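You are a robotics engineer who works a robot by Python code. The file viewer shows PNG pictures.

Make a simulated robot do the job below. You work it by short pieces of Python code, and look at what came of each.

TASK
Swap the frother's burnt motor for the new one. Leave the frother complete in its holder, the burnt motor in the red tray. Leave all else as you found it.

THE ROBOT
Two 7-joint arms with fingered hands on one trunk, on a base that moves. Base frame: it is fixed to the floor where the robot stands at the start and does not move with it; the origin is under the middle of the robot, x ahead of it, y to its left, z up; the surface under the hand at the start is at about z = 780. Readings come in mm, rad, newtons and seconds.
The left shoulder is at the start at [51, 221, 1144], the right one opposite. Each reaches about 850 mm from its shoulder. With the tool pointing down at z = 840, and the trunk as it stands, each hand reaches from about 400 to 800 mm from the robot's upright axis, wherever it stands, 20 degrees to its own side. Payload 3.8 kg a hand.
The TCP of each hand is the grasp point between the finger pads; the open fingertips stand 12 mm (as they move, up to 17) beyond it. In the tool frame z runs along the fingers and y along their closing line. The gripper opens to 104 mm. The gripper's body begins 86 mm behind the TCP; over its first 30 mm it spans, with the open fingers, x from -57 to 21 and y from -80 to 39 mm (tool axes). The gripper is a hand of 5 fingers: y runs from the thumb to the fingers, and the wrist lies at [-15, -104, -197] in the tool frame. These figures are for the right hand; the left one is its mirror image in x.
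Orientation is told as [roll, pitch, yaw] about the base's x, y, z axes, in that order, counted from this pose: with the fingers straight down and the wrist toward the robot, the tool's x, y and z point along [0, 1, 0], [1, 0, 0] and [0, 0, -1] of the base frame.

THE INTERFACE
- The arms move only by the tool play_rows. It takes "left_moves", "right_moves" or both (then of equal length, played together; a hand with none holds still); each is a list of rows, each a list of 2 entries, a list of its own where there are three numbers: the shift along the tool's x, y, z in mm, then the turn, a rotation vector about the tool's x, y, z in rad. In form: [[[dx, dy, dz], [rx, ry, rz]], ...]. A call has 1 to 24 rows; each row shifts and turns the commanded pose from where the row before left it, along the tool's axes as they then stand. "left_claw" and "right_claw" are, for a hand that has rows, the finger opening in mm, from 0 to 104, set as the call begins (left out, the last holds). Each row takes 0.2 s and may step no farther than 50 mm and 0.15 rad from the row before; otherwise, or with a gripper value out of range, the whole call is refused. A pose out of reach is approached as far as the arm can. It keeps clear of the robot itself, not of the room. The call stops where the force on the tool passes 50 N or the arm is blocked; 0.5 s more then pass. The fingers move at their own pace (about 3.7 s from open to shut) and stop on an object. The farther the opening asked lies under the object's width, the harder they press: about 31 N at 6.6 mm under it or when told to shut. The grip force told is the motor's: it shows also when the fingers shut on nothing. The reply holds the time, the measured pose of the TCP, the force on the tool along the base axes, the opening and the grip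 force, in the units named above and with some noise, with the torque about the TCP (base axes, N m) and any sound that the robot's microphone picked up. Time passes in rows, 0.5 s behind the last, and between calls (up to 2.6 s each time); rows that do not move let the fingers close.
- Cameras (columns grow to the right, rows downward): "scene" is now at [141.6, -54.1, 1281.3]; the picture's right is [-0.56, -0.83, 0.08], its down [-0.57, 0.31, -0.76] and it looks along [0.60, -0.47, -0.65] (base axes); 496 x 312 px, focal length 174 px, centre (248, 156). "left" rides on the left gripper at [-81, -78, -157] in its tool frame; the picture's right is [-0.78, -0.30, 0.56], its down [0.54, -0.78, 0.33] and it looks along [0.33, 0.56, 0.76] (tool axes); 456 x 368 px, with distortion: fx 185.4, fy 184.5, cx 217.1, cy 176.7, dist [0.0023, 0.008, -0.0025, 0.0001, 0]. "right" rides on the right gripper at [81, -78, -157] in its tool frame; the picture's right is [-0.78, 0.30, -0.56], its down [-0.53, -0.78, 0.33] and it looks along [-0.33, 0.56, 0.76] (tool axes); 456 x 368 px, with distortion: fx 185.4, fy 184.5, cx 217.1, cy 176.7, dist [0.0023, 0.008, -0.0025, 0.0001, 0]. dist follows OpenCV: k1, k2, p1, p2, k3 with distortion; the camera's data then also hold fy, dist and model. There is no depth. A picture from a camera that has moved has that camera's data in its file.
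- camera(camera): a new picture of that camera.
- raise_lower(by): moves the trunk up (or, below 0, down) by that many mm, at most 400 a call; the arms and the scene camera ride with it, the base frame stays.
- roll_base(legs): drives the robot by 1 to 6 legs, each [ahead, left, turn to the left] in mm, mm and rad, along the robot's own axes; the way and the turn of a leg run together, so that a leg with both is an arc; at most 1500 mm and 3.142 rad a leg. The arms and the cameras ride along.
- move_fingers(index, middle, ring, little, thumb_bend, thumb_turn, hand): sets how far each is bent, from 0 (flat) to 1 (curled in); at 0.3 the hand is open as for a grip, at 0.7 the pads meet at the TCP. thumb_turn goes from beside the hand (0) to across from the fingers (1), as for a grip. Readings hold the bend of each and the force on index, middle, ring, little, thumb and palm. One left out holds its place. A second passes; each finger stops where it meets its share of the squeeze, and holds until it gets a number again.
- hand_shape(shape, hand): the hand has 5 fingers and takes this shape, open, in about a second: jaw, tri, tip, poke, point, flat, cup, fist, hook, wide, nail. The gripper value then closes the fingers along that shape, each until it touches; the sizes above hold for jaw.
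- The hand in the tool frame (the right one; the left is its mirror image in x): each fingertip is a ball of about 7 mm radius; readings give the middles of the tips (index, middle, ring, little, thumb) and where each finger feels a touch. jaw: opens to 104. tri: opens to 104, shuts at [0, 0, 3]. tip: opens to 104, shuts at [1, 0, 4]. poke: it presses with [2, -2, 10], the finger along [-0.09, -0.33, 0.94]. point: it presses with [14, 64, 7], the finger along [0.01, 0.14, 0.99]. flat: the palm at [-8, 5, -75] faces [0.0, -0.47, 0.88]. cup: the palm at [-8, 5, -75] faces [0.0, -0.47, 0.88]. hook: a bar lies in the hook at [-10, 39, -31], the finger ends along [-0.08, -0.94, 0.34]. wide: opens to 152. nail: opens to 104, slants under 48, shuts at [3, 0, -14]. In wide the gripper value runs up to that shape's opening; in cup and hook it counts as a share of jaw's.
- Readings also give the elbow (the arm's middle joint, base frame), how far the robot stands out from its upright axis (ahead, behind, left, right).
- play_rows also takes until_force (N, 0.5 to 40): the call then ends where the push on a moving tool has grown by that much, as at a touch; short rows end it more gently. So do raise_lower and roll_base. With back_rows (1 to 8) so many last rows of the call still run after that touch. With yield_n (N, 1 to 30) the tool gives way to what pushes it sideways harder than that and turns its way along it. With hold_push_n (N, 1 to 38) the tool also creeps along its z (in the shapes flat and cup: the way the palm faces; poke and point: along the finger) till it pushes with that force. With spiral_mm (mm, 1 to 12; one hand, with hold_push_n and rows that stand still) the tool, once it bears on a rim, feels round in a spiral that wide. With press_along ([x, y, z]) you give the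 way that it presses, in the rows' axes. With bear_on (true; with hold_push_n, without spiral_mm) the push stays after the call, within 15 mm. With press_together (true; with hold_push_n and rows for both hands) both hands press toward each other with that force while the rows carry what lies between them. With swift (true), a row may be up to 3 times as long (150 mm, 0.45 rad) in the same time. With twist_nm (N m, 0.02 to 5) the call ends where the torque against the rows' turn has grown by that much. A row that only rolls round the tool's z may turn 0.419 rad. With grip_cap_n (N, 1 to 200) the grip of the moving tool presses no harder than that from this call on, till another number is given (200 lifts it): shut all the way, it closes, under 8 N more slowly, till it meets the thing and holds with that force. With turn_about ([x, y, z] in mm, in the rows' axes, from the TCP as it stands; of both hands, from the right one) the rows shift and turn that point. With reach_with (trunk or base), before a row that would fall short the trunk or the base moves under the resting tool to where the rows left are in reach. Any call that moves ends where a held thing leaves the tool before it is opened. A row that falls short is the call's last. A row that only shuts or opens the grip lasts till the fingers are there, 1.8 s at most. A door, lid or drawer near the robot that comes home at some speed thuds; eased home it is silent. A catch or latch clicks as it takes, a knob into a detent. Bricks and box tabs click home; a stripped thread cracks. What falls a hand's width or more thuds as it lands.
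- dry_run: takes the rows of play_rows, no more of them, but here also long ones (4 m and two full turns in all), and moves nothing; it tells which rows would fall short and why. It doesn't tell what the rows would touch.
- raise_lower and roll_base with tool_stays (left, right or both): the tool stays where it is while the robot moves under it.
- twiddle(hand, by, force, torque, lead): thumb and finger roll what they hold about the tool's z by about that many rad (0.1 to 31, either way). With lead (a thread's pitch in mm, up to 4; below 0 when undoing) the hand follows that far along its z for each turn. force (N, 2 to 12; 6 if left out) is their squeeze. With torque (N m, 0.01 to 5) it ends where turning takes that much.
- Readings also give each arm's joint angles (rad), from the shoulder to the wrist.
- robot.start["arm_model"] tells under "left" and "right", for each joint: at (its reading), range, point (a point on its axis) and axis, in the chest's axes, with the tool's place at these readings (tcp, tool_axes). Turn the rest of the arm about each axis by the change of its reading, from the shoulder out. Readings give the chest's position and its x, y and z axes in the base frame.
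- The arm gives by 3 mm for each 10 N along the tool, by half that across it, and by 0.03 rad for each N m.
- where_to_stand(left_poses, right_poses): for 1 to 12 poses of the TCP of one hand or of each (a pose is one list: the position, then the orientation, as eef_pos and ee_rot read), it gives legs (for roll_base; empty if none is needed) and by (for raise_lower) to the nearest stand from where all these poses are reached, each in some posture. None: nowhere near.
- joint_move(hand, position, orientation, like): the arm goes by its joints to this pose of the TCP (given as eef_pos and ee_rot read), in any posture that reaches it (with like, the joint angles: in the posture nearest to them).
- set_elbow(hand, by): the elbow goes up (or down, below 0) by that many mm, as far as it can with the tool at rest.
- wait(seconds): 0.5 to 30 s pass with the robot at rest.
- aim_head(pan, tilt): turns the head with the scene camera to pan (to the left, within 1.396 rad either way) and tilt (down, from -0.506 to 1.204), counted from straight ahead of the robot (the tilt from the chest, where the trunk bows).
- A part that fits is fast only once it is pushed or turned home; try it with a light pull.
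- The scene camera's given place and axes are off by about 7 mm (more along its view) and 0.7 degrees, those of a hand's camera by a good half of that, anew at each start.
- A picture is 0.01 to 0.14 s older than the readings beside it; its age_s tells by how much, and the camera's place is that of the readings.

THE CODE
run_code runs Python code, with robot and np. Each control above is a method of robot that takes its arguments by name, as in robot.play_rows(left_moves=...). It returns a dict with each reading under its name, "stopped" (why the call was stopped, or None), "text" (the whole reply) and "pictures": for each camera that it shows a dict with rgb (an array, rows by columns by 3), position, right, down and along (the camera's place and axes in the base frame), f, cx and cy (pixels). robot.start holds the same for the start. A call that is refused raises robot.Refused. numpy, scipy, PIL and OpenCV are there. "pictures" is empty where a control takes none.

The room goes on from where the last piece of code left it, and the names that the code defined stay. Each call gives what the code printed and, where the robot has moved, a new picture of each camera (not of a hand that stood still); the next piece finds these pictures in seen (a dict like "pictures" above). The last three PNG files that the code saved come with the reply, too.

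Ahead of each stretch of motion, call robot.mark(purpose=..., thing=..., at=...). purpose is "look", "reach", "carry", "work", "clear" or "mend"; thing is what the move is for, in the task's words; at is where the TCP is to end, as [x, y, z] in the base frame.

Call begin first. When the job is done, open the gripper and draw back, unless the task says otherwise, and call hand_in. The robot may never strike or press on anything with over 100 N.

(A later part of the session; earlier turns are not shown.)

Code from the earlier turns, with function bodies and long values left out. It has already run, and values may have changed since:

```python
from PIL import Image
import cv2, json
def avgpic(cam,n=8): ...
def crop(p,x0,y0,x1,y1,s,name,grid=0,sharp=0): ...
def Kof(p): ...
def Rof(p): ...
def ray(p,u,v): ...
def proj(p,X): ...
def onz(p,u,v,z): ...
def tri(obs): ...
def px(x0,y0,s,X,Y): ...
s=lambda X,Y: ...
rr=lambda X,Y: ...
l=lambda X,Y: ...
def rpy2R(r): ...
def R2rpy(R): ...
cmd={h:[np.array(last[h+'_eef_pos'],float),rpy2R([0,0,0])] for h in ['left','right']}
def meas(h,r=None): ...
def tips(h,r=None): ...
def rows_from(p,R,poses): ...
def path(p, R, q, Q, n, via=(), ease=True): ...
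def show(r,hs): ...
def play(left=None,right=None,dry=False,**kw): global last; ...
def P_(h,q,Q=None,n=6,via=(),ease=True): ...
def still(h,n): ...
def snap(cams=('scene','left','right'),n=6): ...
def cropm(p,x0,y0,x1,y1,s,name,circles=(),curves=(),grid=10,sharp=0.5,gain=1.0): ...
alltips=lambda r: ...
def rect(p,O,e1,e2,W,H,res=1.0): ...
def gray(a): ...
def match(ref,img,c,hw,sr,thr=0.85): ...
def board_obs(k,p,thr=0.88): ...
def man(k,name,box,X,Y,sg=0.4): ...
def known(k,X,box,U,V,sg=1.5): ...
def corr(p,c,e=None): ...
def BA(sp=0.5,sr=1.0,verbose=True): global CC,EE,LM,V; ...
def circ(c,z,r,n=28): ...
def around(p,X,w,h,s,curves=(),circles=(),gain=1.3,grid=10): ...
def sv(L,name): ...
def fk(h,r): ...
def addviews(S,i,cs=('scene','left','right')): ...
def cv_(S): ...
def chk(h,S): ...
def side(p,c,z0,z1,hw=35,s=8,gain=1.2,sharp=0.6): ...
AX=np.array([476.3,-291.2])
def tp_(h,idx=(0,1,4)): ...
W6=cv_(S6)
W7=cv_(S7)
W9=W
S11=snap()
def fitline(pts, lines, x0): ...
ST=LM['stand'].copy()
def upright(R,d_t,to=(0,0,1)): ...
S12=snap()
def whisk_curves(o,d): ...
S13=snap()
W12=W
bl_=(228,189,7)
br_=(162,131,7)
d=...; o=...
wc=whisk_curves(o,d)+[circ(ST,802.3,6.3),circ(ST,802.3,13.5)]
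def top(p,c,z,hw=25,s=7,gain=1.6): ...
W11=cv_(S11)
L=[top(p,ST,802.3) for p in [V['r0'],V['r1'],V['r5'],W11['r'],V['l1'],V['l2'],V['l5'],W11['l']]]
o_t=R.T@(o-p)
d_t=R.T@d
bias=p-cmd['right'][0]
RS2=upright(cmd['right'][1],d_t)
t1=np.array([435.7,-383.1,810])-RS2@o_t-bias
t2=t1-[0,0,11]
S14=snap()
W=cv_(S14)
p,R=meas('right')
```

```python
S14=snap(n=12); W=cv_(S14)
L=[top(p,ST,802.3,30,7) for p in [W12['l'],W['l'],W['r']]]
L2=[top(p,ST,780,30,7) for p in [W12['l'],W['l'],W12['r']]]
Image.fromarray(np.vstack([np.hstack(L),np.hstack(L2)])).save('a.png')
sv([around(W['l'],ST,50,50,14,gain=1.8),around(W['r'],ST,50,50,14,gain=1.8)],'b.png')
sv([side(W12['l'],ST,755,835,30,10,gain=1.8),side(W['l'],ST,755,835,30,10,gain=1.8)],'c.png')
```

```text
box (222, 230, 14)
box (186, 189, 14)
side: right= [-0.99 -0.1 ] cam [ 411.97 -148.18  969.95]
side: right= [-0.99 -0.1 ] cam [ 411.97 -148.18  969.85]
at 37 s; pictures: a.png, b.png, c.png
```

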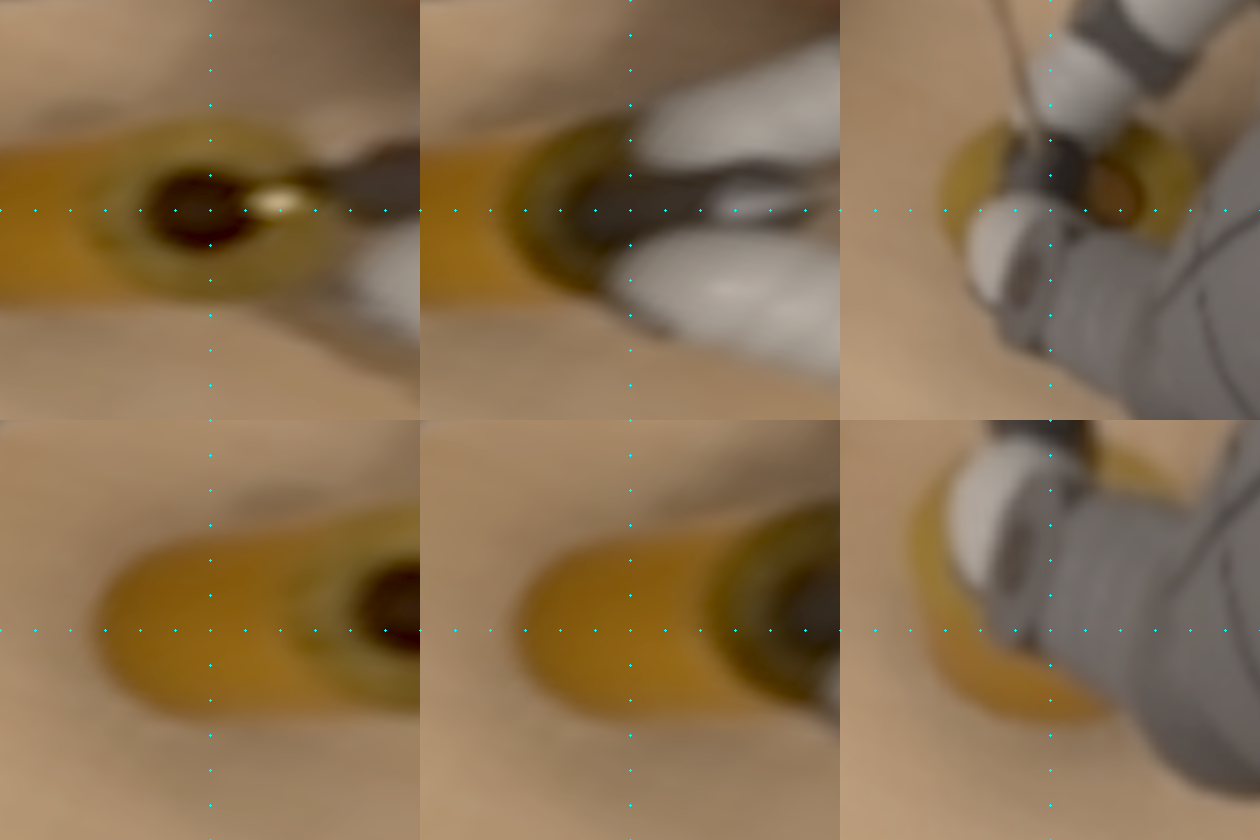

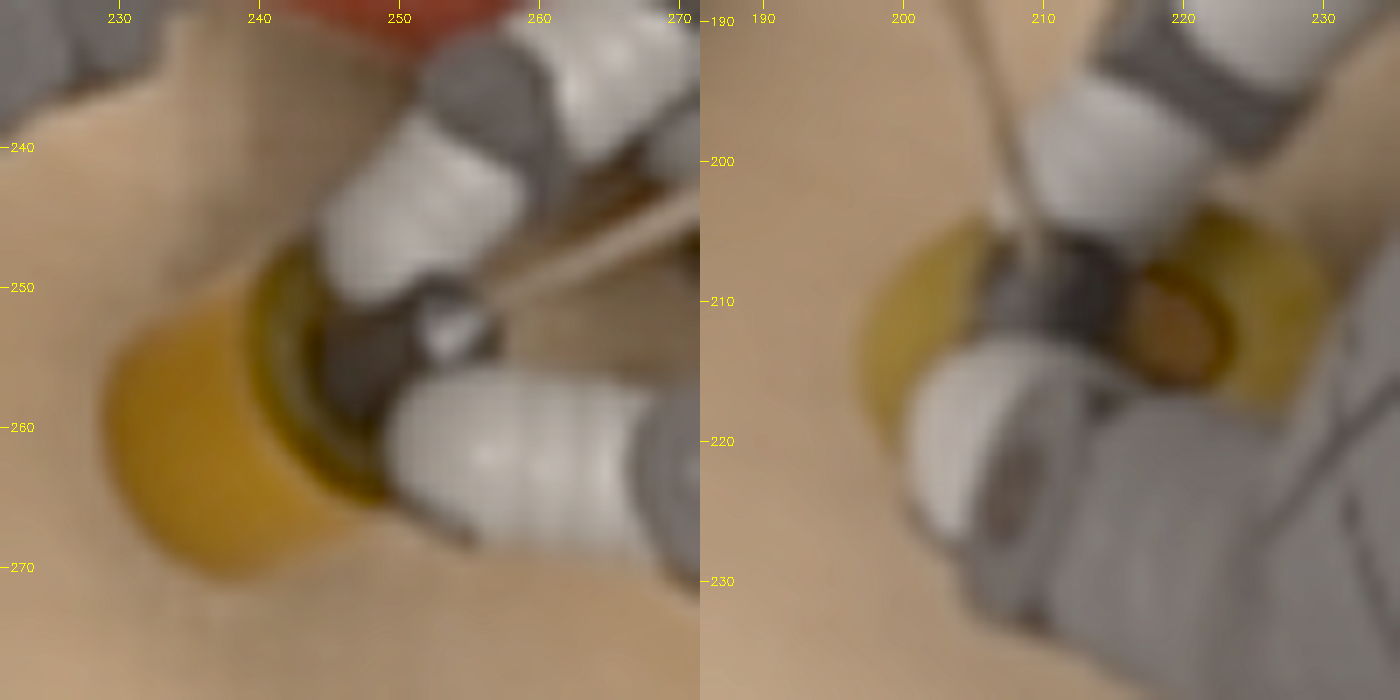

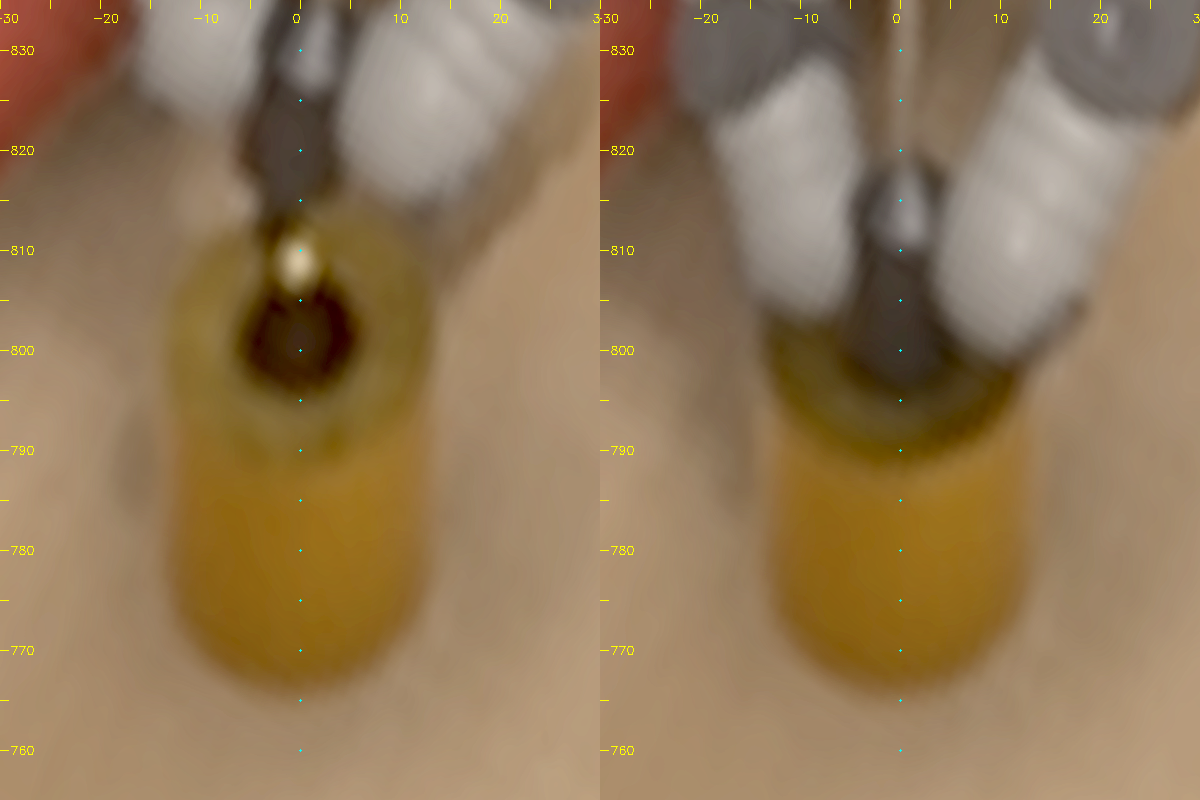

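```python
from scipy.ndimage import map_coordinates
def prof_line(p,X0,e,half,step=0.5,ch=0):
    t=np.arange(-half,half+1e-6,step); uv=proj(p,np.array(X0)+np.outer(t,e))
    A=np.mean(p['all'],0)[...,ch]
    return t,map_coordinates(A,[uv[:,1],uv[:,0]],order=3)
def edges(t,I):
    m=len(t)//2; out=[]
    lo=np.median(I[m-4:m+5])
    for sl in (slice(m,None),slice(m,None,-1)):
        tt,II=t[sl],I[sl]; hi=II[-3:].mean(); f=(II-lo)/(hi-lo); k=np.argmax(f>0.5)
        out.append(tt[k-1]+(tt[k]-tt[k-1])*(0.5-f[k-1])/(f[k]-f[k-1]))
    return np.round([out[1],out[0],out[0]-out[1]],2)
for n,p in dict(l11=W11['l'],l7=W7['l'],l5=V['l5'],l2=V['l2'],l1=V['l1'],r1=V['r1'],r11=W11['r'],r9=W9['r']).items():
    print(n,'X',edges(*prof_line(p,ST,[1,0,0],10)),'Y',edges(*prof_line(p,ST,[0,1,0],14)))
for n,p,z in [('l6',W6['l'],983),('l5',V['l5'],984),('r1',V['r1'],985),('r1',V['r1'],977)]:
    d_=np.r_[AX-p['position'][:2],0]; e=np.cross(d_/np.linalg.norm(d_),[0,0,1]); print('hub',n,edges(*prof_line(p,[*AX,z],e,9)))
addviews(S12,12,('right',)); addviews(S14,14,('left','right')); addviews(S11,11,('right',))
sv([around(V['r12'],[470,-295,790],100,80,7),around(V['r14'],[470,-295,790],100,80,7)],'a.png')
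sv([around(V['l14'],[470,-295,790],100,80,7),around(V['r11'],[460,-330,790],100,80,7)],'b.png')
for k in ['r12','r14','l14','r11']: print(k,proj(V[k],[LM[n] for n in ['FL','FR','BR','BL']]).round(1).tolist())
```

```text
l11 X [-6.24  6.15 12.39] Y [-5.68  9.83 15.51]
l7 X [-5.77  6.61 12.38] Y [-5.77  9.58 15.35]
l5 X [-5.95  6.26 12.21] Y [-6.61  8.23 14.85]
l2 X [-6.54  5.69 12.23] Y [-7.98  9.55 17.53]
l1 X [-6.01  6.16 12.18] Y [-7.77  9.29 17.06]
r1 X [-5.9   4.79 10.68] Y [-8.72  8.37 17.09]
r11 X [-5.03  5.76 10.78] Y [-9.13  7.29 16.42]
r9 X [-6.83  4.15 10.98] Y [-9.66  8.12 17.78]
hub l6 [-6.06  5.8  11.86]
hub l5 [-5.69  6.27 11.96]
hub r1 [-5.27  6.39 11.66]
hub r1 [-5.37  6.58 11.95]
r12 16; l14 20; r14 7; r11 22; box (95, 163, 7)
box (93, 155, 7)
box (136, 203, 7)
box (181, 228, 7)
r12 [[104.7, 210.5], [148.1, 229.6], [177.4, 189.7], [138.1, 175.5]]
r14 [[104.8, 205.9], [148.2, 223.9], [175.3, 178.0], [134.1, 164.9]]
l14 [[150.9, 259.7], [203.7, 273.2], [203.4, 223.7], [162.0, 206.3]]
r11 [[189.8, 262.3], [218.4, 282.0], [235.0, 250.3], [207.5, 233.8]]
at 37 s; pictures: a.png, b.png
```

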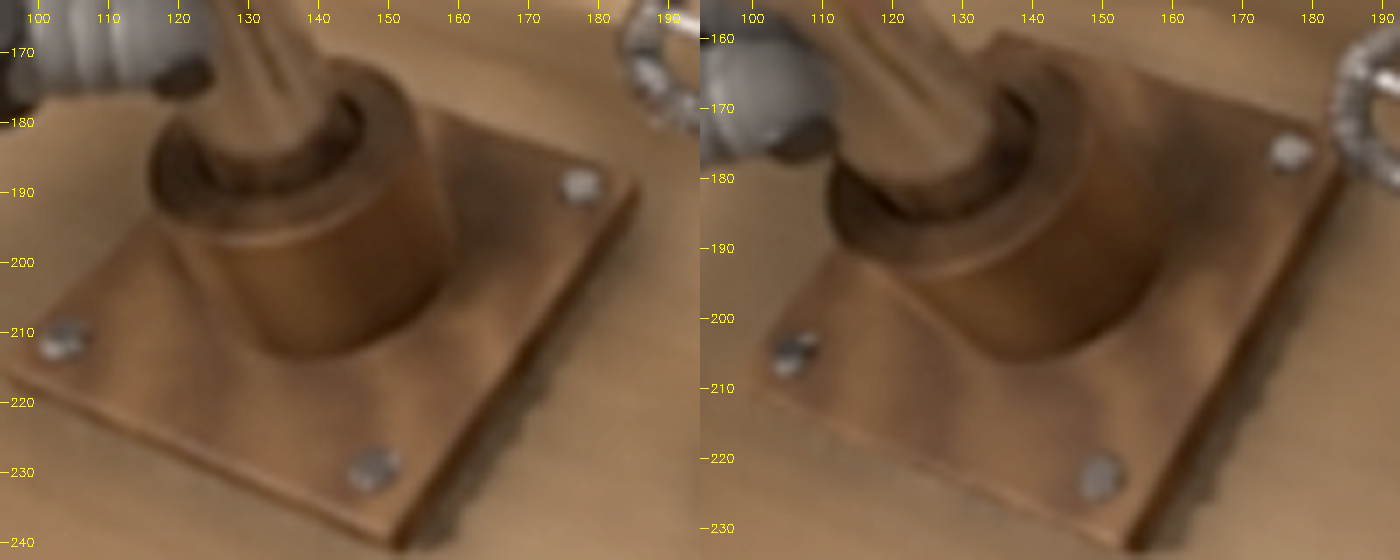

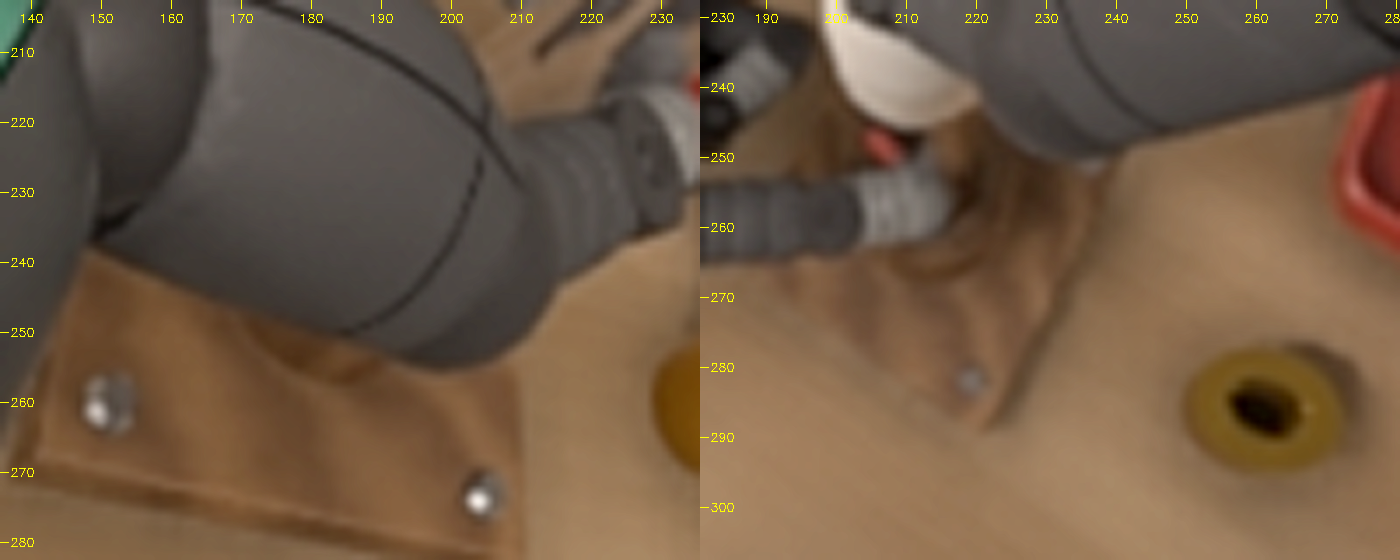

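```python
t1=cmd['right'][0]+[0.4,-1.3,0]; t2=t1-[0,0,3.5]
r=play(right=[(t1,RS2)]+path(t1,RS2,t2,RS2,3,ease=False),until_force=3.0)
S15=snap(n=10); W14=W; W=cv_(S15)
p,R=meas('right'); print(p+R@o_t,R@d_t)
sv([side(W['l'],ST,770,910,35,6),side(W['r'],ST,770,910,35,6),side(W['s'],ST,770,910,35,6)],'a.png')
sv([around(W['l'],ST,50,50,14,gain=1.8),around(W['r'],ST,50,50,14,gain=1.8)],'b.png')
chk('right',S15); print(tips('right')[[0,4]])
```

```text
t 38.0 stopped: stopped in row 3 (right hand): the force on the tool changed by as much as was asked; the commanded pose now lies on the row's line, as far along as the tool got
right pos [435.5, -388.4, 813.9] rot [0.69, 0.086, -0.322] F [-0.4, 0.4, 1.8] T [-0.02, -0.02, -0.01] w 6.2 gf 5.9 ff [7.4, 0.0, 0.2, 0.0, 5.8, 0.0]
   tips [[2.5, 8.7, 4.0], [-7.8, -1.5, -58.3], [-24.9, -4.4, -65.2], [-36.8, -4.8, -70.5], [1.3, -14.2, 2.8]]
  > left_touch: [[-10.3, 10.3, 2.6], [7.5, 11.0, 4.8], -, -, [-1.1, -12.7, 1.3]]
  > right_touch: [[0.2, 6.0, 6.2], -, -, -, [2.0, -7.8, 2.8]]
  > right joints allow a turn about the tool's z of: [2.793, -2.967]
  > stopped in row 3 (right hand): the force on the tool changed by as much as was asked; the commanded pose now lies on the row's line, as far along as the tool got
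[ 433.63 -384.89  803.25] [-0. -0.  1.]
side: right= [-0.99 -0.1 ] cam [ 411.67 -148.08  969.95]
side: right= [ 0.31 -0.95] cam [ 363.89 -406.69  992.52]
side: right= [-0.74 -0.67] cam [ 142.67  -59.33 1281.07]
box (222, 230, 14)
box (184, 189, 14)
right cmd [ 435.5 -388.4  813.9] fk [ 437.23 -387.34  814.49] meas [ 435.5 -388.4  813.9] cam [ 436.81 -388.66  814.19]
[[ 445.02 -386.86  811.66]
 [ 422.85 -381.24  813.79]]
at 38 s; pictures: scene, a.png, b.png
```

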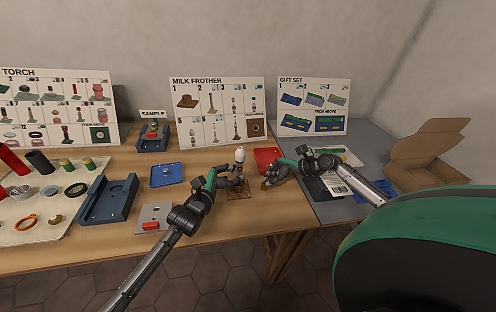

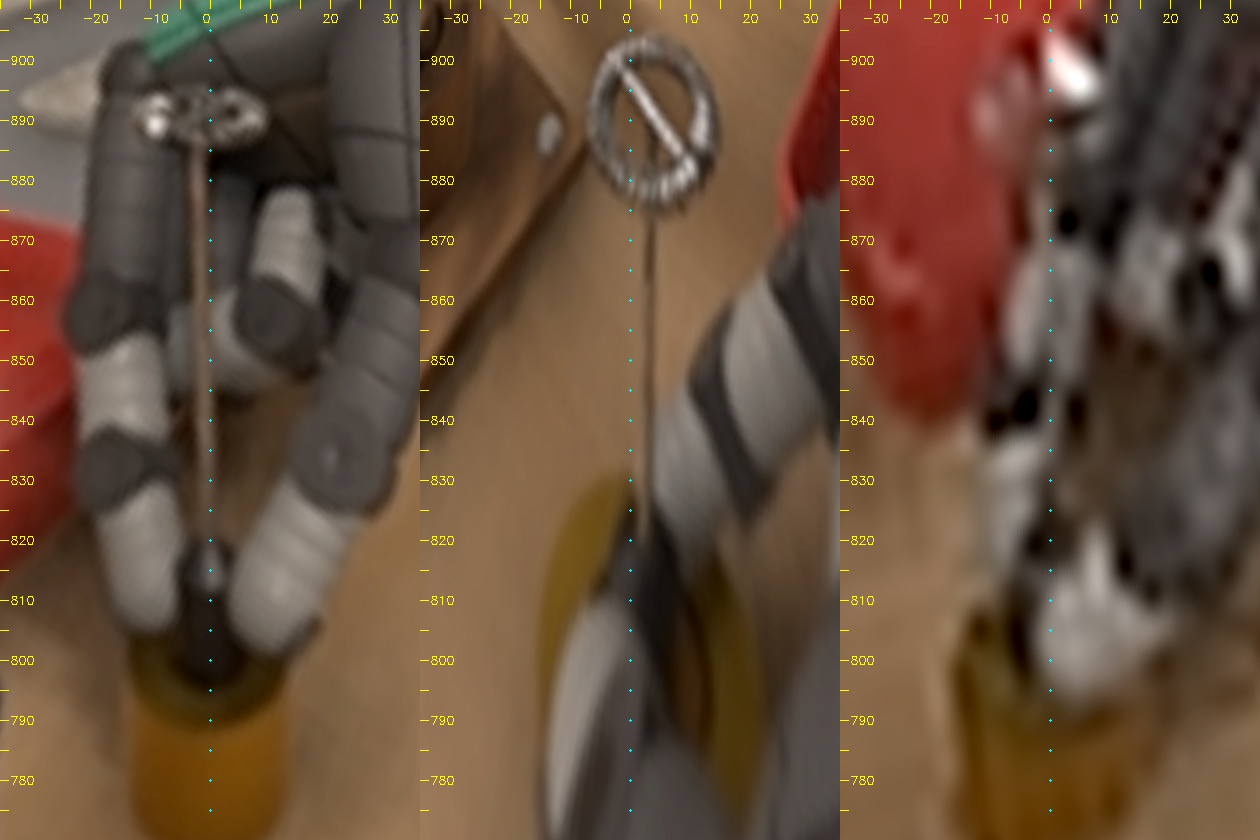

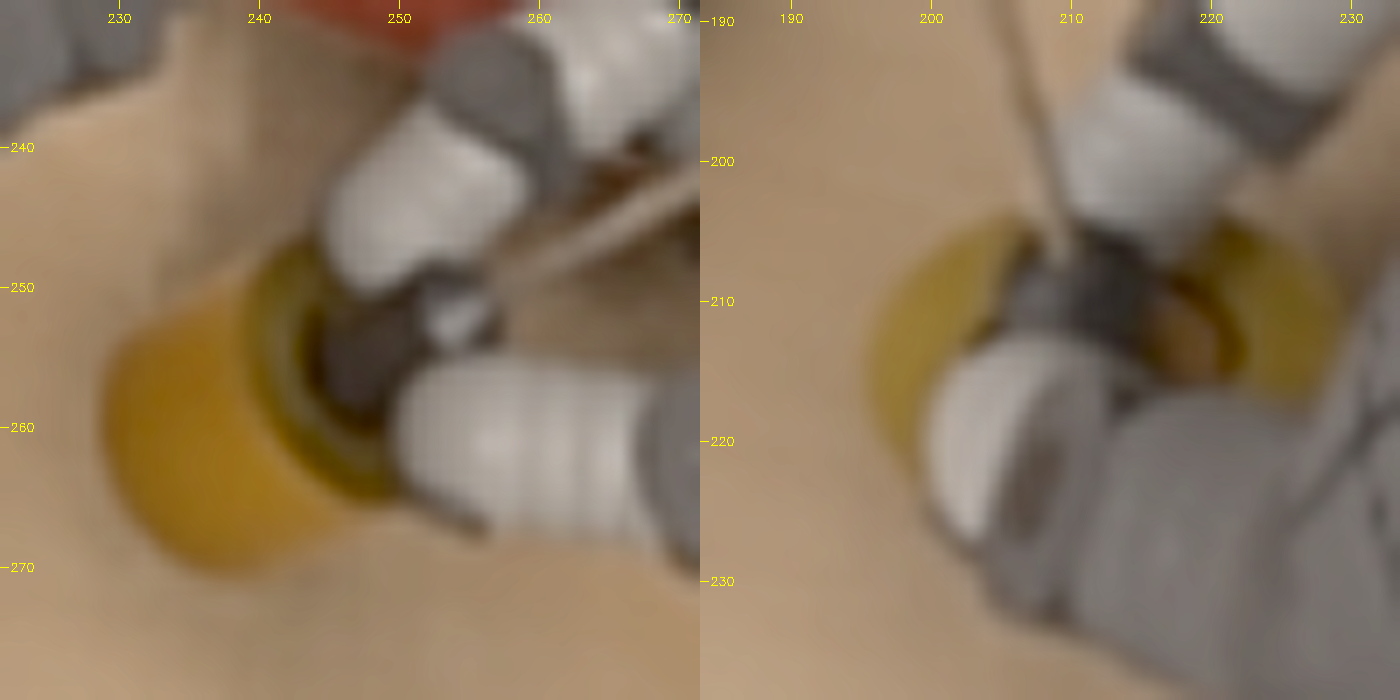

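```python
cmd['right'][0]=np.array([436.8,-388.0,814.0])
robot.mark(purpose='clear',thing="frother's whisk",at=[float(x) for x in cmd['right'][0]])
r=play(right=still('right',1),right_claw=17)
S16=snap(n=10); W=cv_(S16)
sv([side(W['l'],ST,770,910,35,6),side(W['r'],ST,770,910,35,6),side(W['s'],ST,770,910,35,6)],'a.png')
sv([around(W['l'],ST,50,50,14,gain=1.8),around(W['r'],ST,50,50,14,gain=1.8)],'b.png')
chk('right',S16); print(tips('right')[[0,4]])
```

```text
t 39.5 stopped: None
right pos [436.9, -388.0, 813.4] rot [0.69, 0.088, -0.322] F [-0.5, 0.5, 0.4] T [0.0, 0.0, 0.01] w 17.9 gf 0.1 ff [0.0, 0.0, 0.0, 0.0, 0.1, 0.0]
   tips [[1.2, 15.9, 4.3], [-8.2, -3.6, -53.4], [-23.2, -6.4, -60.7], [-35.6, -7.1, -66.0], [1.0, -16.7, 2.7]]
  > left_mean force: [0.01, 0.28, -1.81]
  > left_touch: [[-10.2, 9.9, 2.8], [6.5, 11.2, 4.1], -, -, [-1.2, -11.4, 2.2]]
  > right_mean force: [-0.39, -0.02, 1.16]
  > right joints allow a turn about the tool's z of: [2.793, -2.967]
side: right= [-0.99 -0.1 ] cam [ 411.97 -148.08  969.95]
side: right= [ 0.32 -0.95] cam [ 364.99 -406.39  992.42]
side: right= [-0.74 -0.67] cam [ 142.97  -59.43 1280.97]
box (222, 230, 14)
box (185, 189, 14)
right cmd [ 436.8 -388.   814. ] fk [ 437.08 -387.5   813.18] meas [ 436.9 -388.   813.4] cam [ 437.57 -388.25  813.97]
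[[ 452.87 -389.47  809.46]
 [ 421.79 -380.33  813.43]]
at 40 s; pictures: scene, right, a.png, b.png
```

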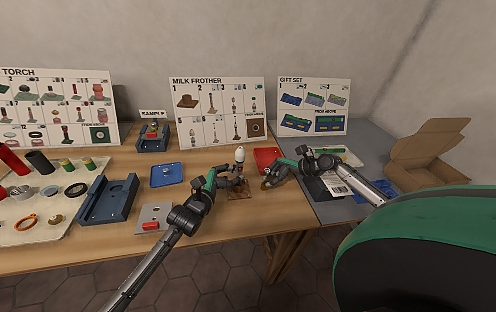

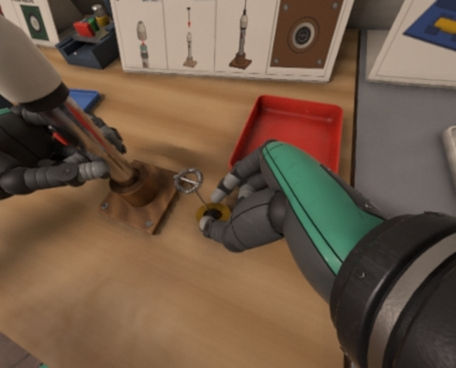

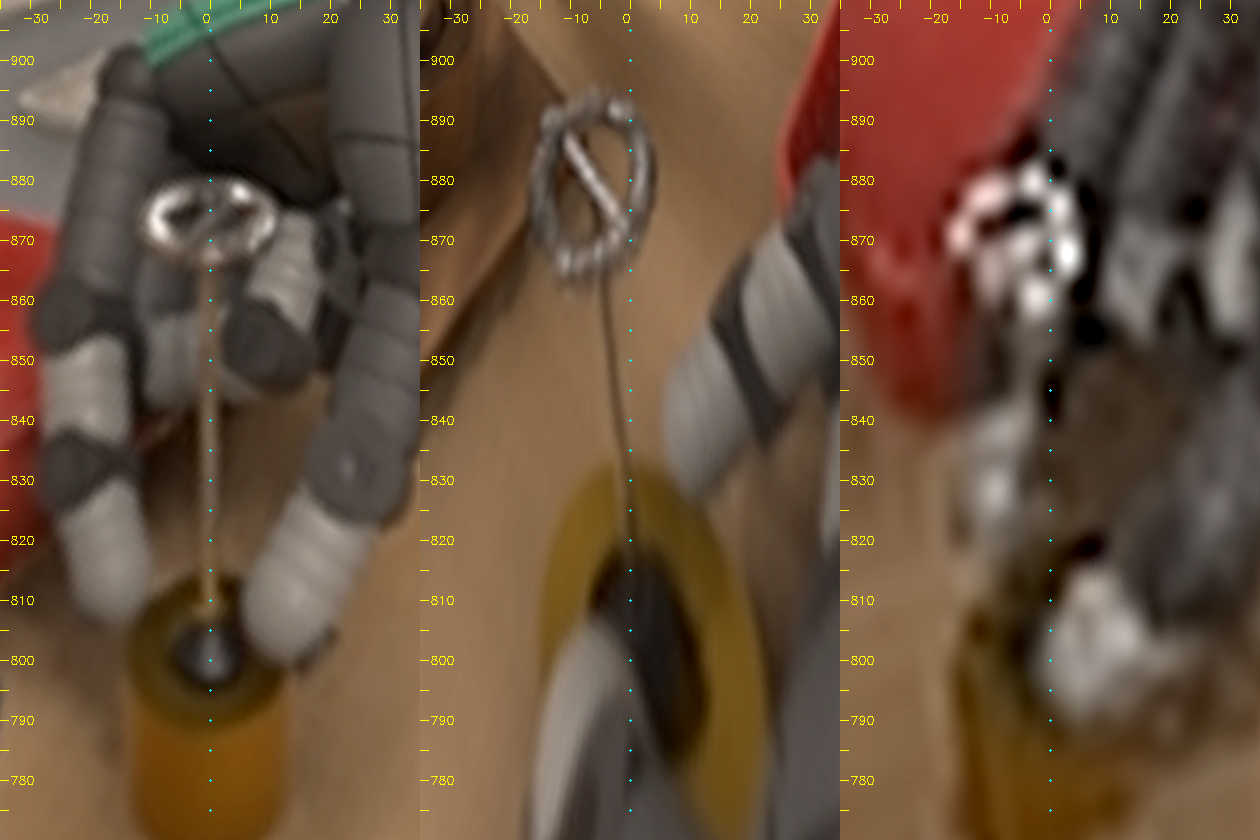

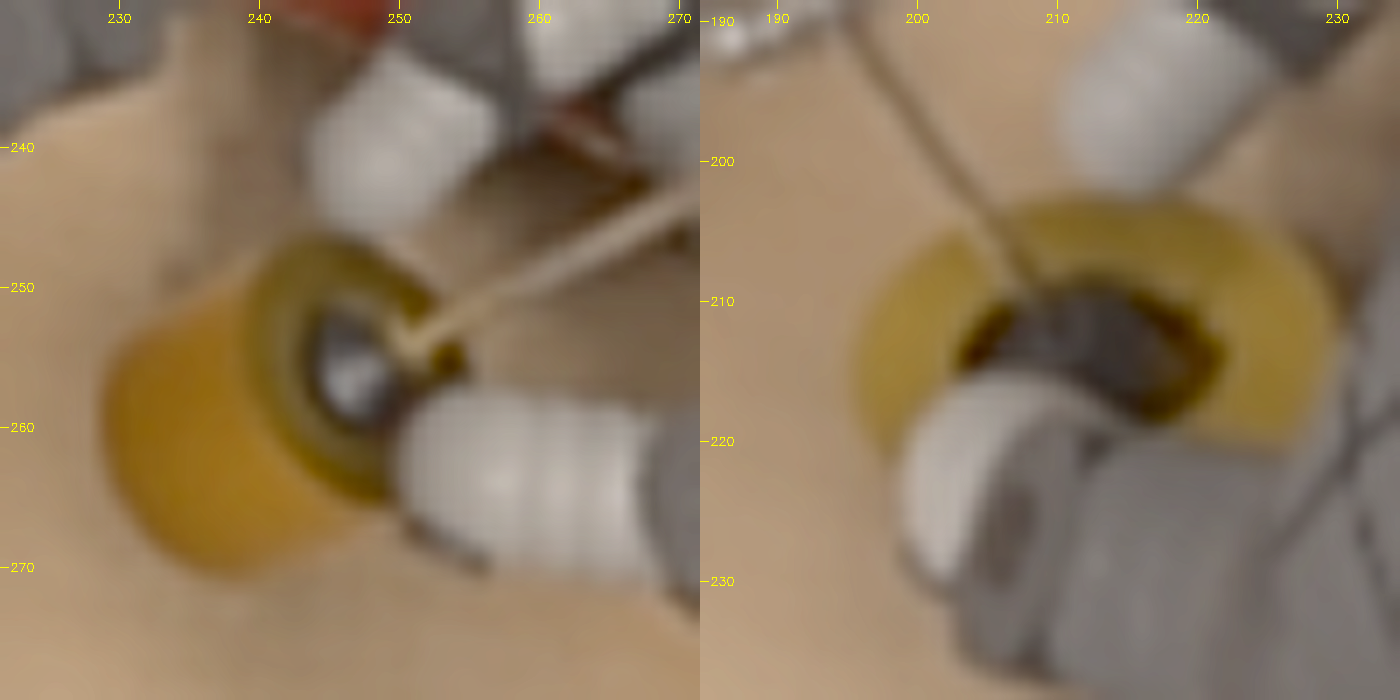

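```python
RV=rpy2R([0,0,0])
CP=np.array([475.4,-288.3])
p0=cmd['right'][0]
tg=np.array([*CP,1000.])
robot.mark(purpose='reach',thing="frother's cap",at=[float(CP[0]),float(CP[1]),947.])
r=play(right=P_('right',tg,RV,13,via=[p0+[-10,-70,90],[455,-360,1070]]),right_claw=60)
r=robot.hand_shape(shape='tri',hand='right'); last=r; show(r,['right','left'])
S17=snap(n=8); W=cv_(S17)
sv([side(W['l'],AX,880,1030,35,6),side(W['r'],AX,880,1030,35,6),side(W['l'],ST,760,910,35,6),side(W['r'],ST,760,910,35,6)],'a.png')
sv([around(W['r'],[*CP,960],60,60,14,gain=0.8)],'b.png')
chk('right',S17)
```

```text
t 42.7 stopped: None
right pos [476.7, -289.2, 999.1] rot [0.0, 0.001, -0.001] F [0.1, 0.4, 0.3] T [0.03, 0.0, 0.01] w 60.6 gf 0.3 ff [0.0, 0.0, 0.1, 0.0, 0.1, 0.0]
   tips [[0.0, 37.0, 3.7], [-7.8, -4.4, -47.8], [-25.6, -6.8, -56.3], [-36.3, -7.8, -62.6], [0.1, -37.8, 3.1]]
  > left_touch: [[-9.5, 9.1, 3.5], [6.8, 10.7, 4.3], -, -, [-0.4, -11.5, 1.9]]
  > right joints allow a turn about the tool's z of: [2.269, -3.491]
t 43.6 stopped: None
right pos [476.8, -289.2, 999.3] rot [0.002, 0.001, -0.001] F [0.1, 0.2, -1.2] T [-0.02, -0.03, -0.02] w 98.4 gf 0.1 ff [0.1, 0.1, 0.0, 0.1, 0.0, 0.0]
   tips [[8.5, 57.8, 3.2], [-9.0, 51.6, 3.9], [-25.6, -6.8, -56.3], [-36.3, -7.8, -62.6], [0.1, -58.9, 1.5]]
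left pos [476.9, -290.4, 862.2] rot [-1.361, -0.002, -0.084] F [-0.2, 0.2, -1.8] T [0.05, 0.02, 0.01] w 14.9 gf 25.7 ff [13.5, 12.2, 0.0, 0.0, 25.1, 0.1]
   tips [[-9.4, 13.2, 3.6], [8.2, 15.6, 3.9], [24.6, -4.5, -65.7], [37.2, -4.3, -71.2], [-1.2, -16.6, 1.5]]
  > left_touch: [[-10.0, 10.1, 3.0], [6.9, 11.2, 4.7], -, -, [-1.4, -12.0, 2.1]]
side: right= [-0.91 -0.41] cam [ 411.97 -148.08  969.85]
side: right= [-0.72 -0.7 ] cam [ 397.25 -210.07 1158.99]
side: right= [-0.99 -0.1 ] cam [ 411.97 -148.08  969.85]
side: right= [-0.98 -0.22] cam [ 397.25 -210.07 1158.99]
box (165, 185, 14)
right cmd [ 475.4 -288.3 1000. ] fk [ 476.45 -288.2   999.1 ] meas [ 476.8 -289.2  999.3] cam [ 475.56 -288.46 1000.36]
at 44 s; pictures: scene, right, a.png, b.png
```

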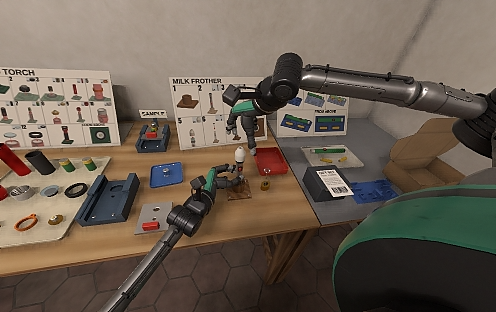

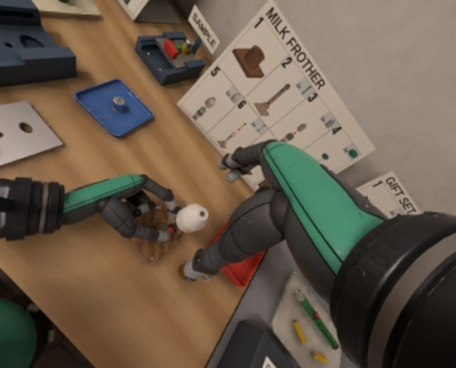

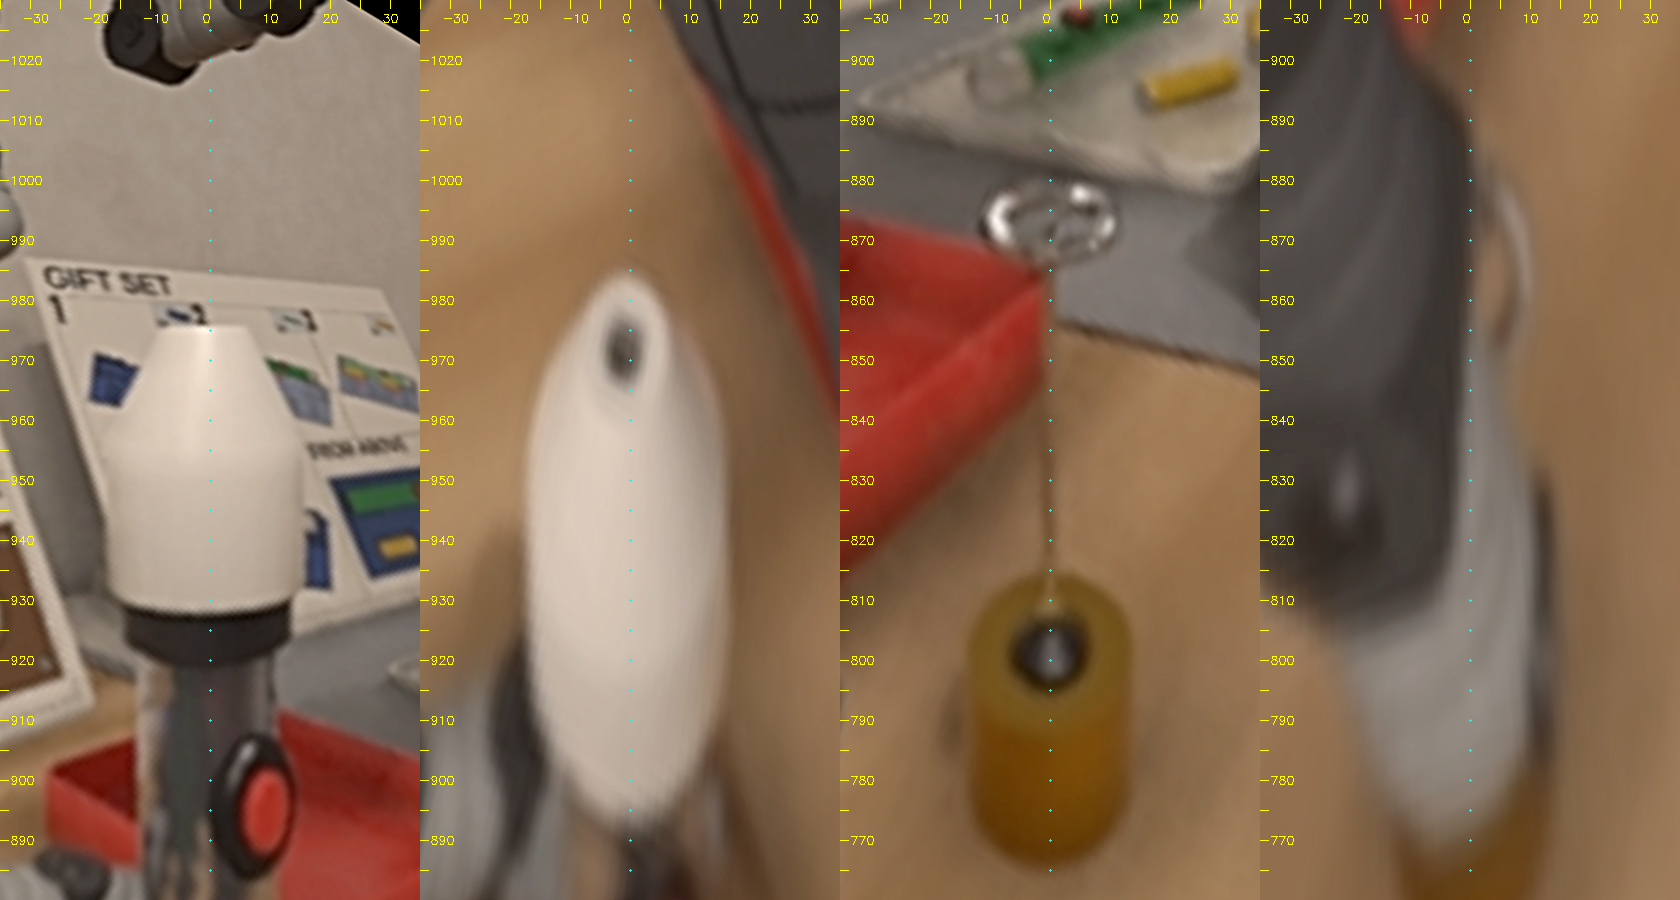

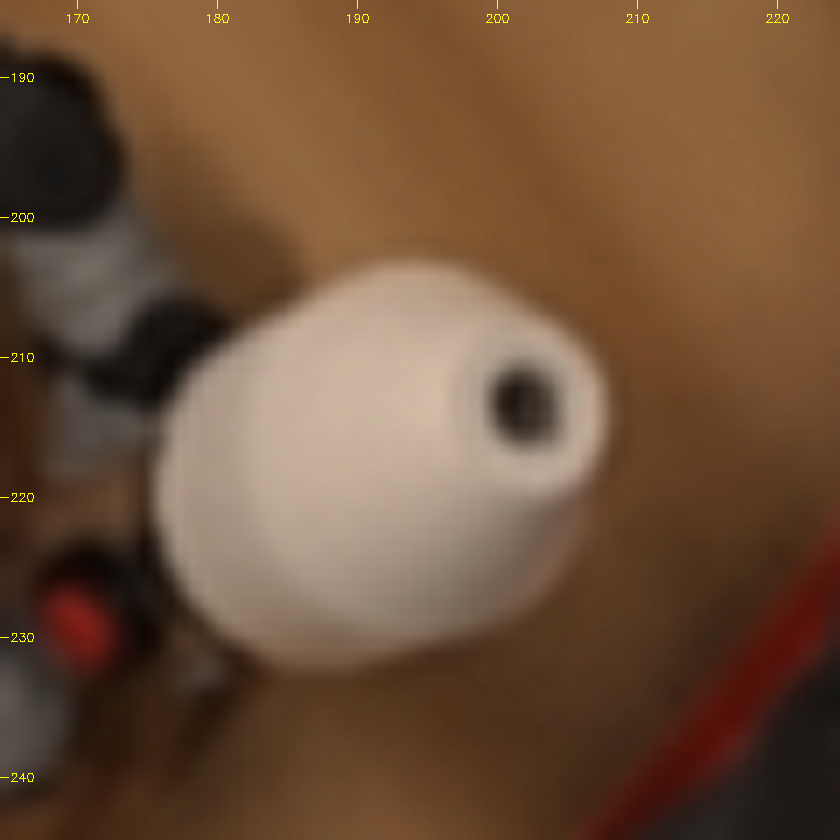

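```python
print(onz(W['r'],*px(165,185,14,523,403),976))
def solve2(e1_,a,e2_,b): return np.linalg.solve(np.array([e1_,e2_],float),[a,b])
h_=onz(W['r'],*px(165,185,14,523,403),976)
CP=AX+(h_[:2]-AX)*0.85; print(CP)
tg=np.array([CP[0]-0.3,CP[1]+0.3,947.])
robot.mark(purpose='reach',thing="frother's cap",at=[float(x) for x in tg])
r=play(right=P_('right',tg,RV,9),right_claw=42)
S18=snap(n=8); W=cv_(S18)
cvc=[circ(CP,954,16),circ(CP,933,16),circ(h_,976,7)]
sv([around(W['l'],[*CP,950],90,90,8,cvc,tp_('right')),around(W['r'],[*CP,950],90,90,8,cvc,tp_('right'))],'a.png')
chk('right',S18); print(tips('right')[[0,1,4]])
```

```text
[ 475.43 -288.33  976.  ]
[ 475.56 -288.76]
t 45.7 stopped: None
right pos [476.5, -287.8, 947.9] rot [0.002, 0.001, -0.001] F [0.4, -0.9, 0.1] T [-0.03, -0.01, 0.01] w 41.4 gf 0.0 ff [0.0, 0.0, 0.0, 0.1, 0.0, 0.0]
   tips [[8.4, 27.1, 3.8], [-9.6, 27.3, 3.8], [-25.6, -6.8, -56.3], [-36.3, -7.8, -62.6], [-0.2, -29.0, 2.8]]
  > left_touch: [[-6.7, 10.4, 3.6], [7.6, 11.0, 4.4], -, -, [-0.4, -12.5, 1.6]]
  > right joints allow a turn about the tool's z of: [2.269, -3.665]
box (250, 107, 8)
box (171, 163, 8)
right cmd [ 475.26 -288.46  947.  ] fk [ 475.92 -287.82  947.88] meas [ 476.5 -287.8  947.9] cam [ 474.86 -286.96  948.76]
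[[ 503.6  -279.42  944.09]
 [ 503.79 -297.42  944.05]
 [ 447.5  -287.97  945.13]]
at 46 s; pictures: scene, right, a.png
```

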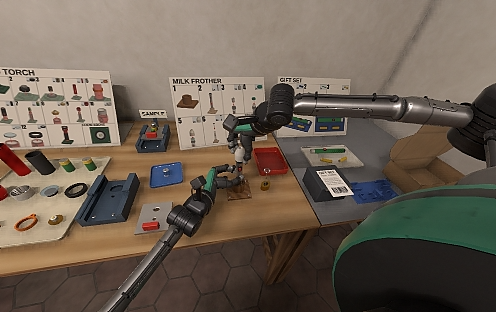

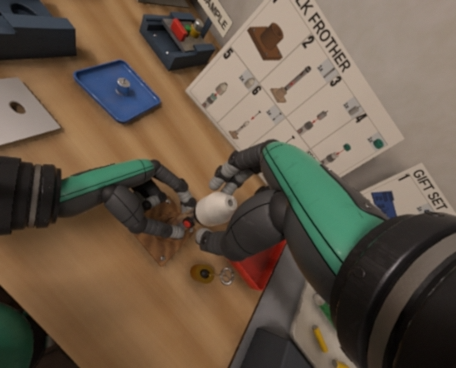

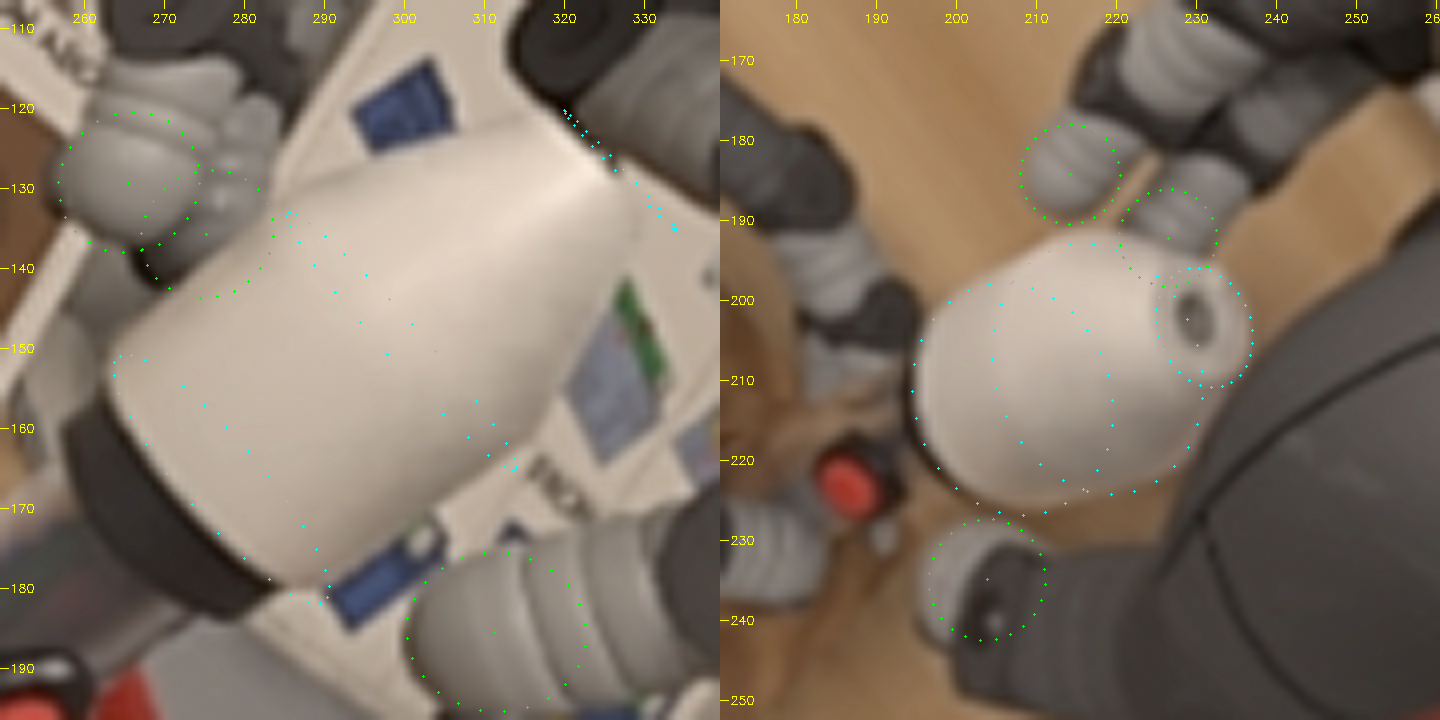

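```python
r=play(right=still('right',2),right_claw=0,grip_cap_n=18)
S19=snap(n=6); W19=cv_(S19); chk('right',S19)
CAP0=cmd['right'][0].copy()
tg=CAP0+[0,0,14]
robot.mark(purpose='work',thing="frother's cap",at=[float(x) for x in tg])
r=play(right=P_('right',tg,None,6,ease=False),until_force=15)
S20=snap(n=6); W=cv_(S20); chk('right',S20); show(r,['left'])
sv([side(W19['l'],AX,880,1030,35,6),side(W['l'],AX,880,1030,35,6),side(W19['r'],AX,880,1030,35,6),side(W['r'],AX,880,1030,35,6)],'a.png')
```

```text
t 47.4 stopped: None
right pos [476.4, -287.9, 947.7] rot [0.002, 0.001, -0.001] F [-0.1, 0.0, 0.3] T [0.01, -0.01, 0.02] w 23.0 gf 18.2 ff [7.6, 9.1, 0.1, 0.0, 16.9, 0.0]
   tips [[8.5, 18.8, 4.2], [-9.3, 20.8, 4.1], [-23.4, -7.2, -62.9], [-36.5, -8.2, -68.3], [0.4, -19.5, 3.1]]
  > left_mean force: [0.78, -0.08, -0.01]
  > left_touch: [[-7.7, 10.4, 3.3], [7.6, 11.6, 3.5], -, -, [0.0, -12.2, 2.1]]
  > right_mean force: [0.14, -0.15, -0.13]
  > right_touch: [[6.9, 14.5, 3.9], [-8.2, 14.9, 4.3], -, -, [0.8, -15.2, 3.5]]
  > right joints allow a turn about the tool's z of: [2.269, -3.665]
right cmd [ 475.26 -288.46  947.  ] fk [ 475.58 -287.58  947.77] meas [ 476.4 -287.9  947.7] cam [ 474.66 -287.06  948.56]
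t 49.1 stopped: None
right pos [475.5, -287.2, 956.2] rot [0.0, 0.002, -0.001] F [0.5, -0.9, -12.3] T [0.0, -0.02, 0.03] w 22.2 gf 17.9 ff [7.1, 8.6, 0.0, 0.1, 15.3, 0.0]
   tips [[8.5, 18.8, 4.2], [-9.3, 20.8, 4.1], [-25.2, -5.9, -65.3], [-36.6, -5.9, -71.1], [0.4, -19.5, 3.1]]
  > left_touch: [[-9.1, 9.8, 3.3], [8.1, 11.7, 3.8], -, -, [-1.9, -11.5, 2.2]]
  > right_touch: [[6.6, 15.8, 3.9], [-7.7, 16.3, 4.2], -, -, [-0.1, -15.4, 3.8]]
  > right joints allow a turn about the tool's z of: [2.269, -3.491]
right cmd [ 475.26 -288.46  961.  ] fk [ 474.61 -287.72  957.28] meas [ 475.5 -287.2  956.2] cam [ 474.8  -287.98  957.24]
t 49.1 stopped: None
left pos [476.2, -289.8, 870.0] rot [-1.372, -0.006, -0.087] F [0.7, 1.2, 11.3] T [-0.04, -0.04, -0.03] w 15.0 gf 25.4 ff [12.3, 12.4, 0.0, 0.1, 23.6, 0.0]
   tips [[-9.4, 14.2, 3.1], [8.2, 15.6, 3.9], [24.6, -4.5, -65.7], [37.2, -4.3, -71.2], [-2.0, -16.8, 2.3]]
  > left_touch: [[-9.1, 9.8, 3.3], [8.1, 11.7, 3.8], -, -, [-1.9, -11.5, 2.2]]
  > right_touch: [[6.6, 15.8, 3.9], [-7.7, 16.3, 4.2], -, -, [-0.1, -15.4, 3.8]]
  > right joints allow a turn about the tool's z of: [2.269, -3.491]
side: right= [-0.91 -0.41] cam [ 412.07 -148.09  970.06]
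side: right= [-0.92 -0.4 ] cam [ 413.59 -148.45  975.11]
side: right= [-0.72 -0.7 ] cam [ 396.35 -208.67 1107.19]
side: right= [-0.72 -0.7 ] cam [ 396.66 -209.27 1115.8 ]
at 49 s; pictures: scene, right, left, a.png
```

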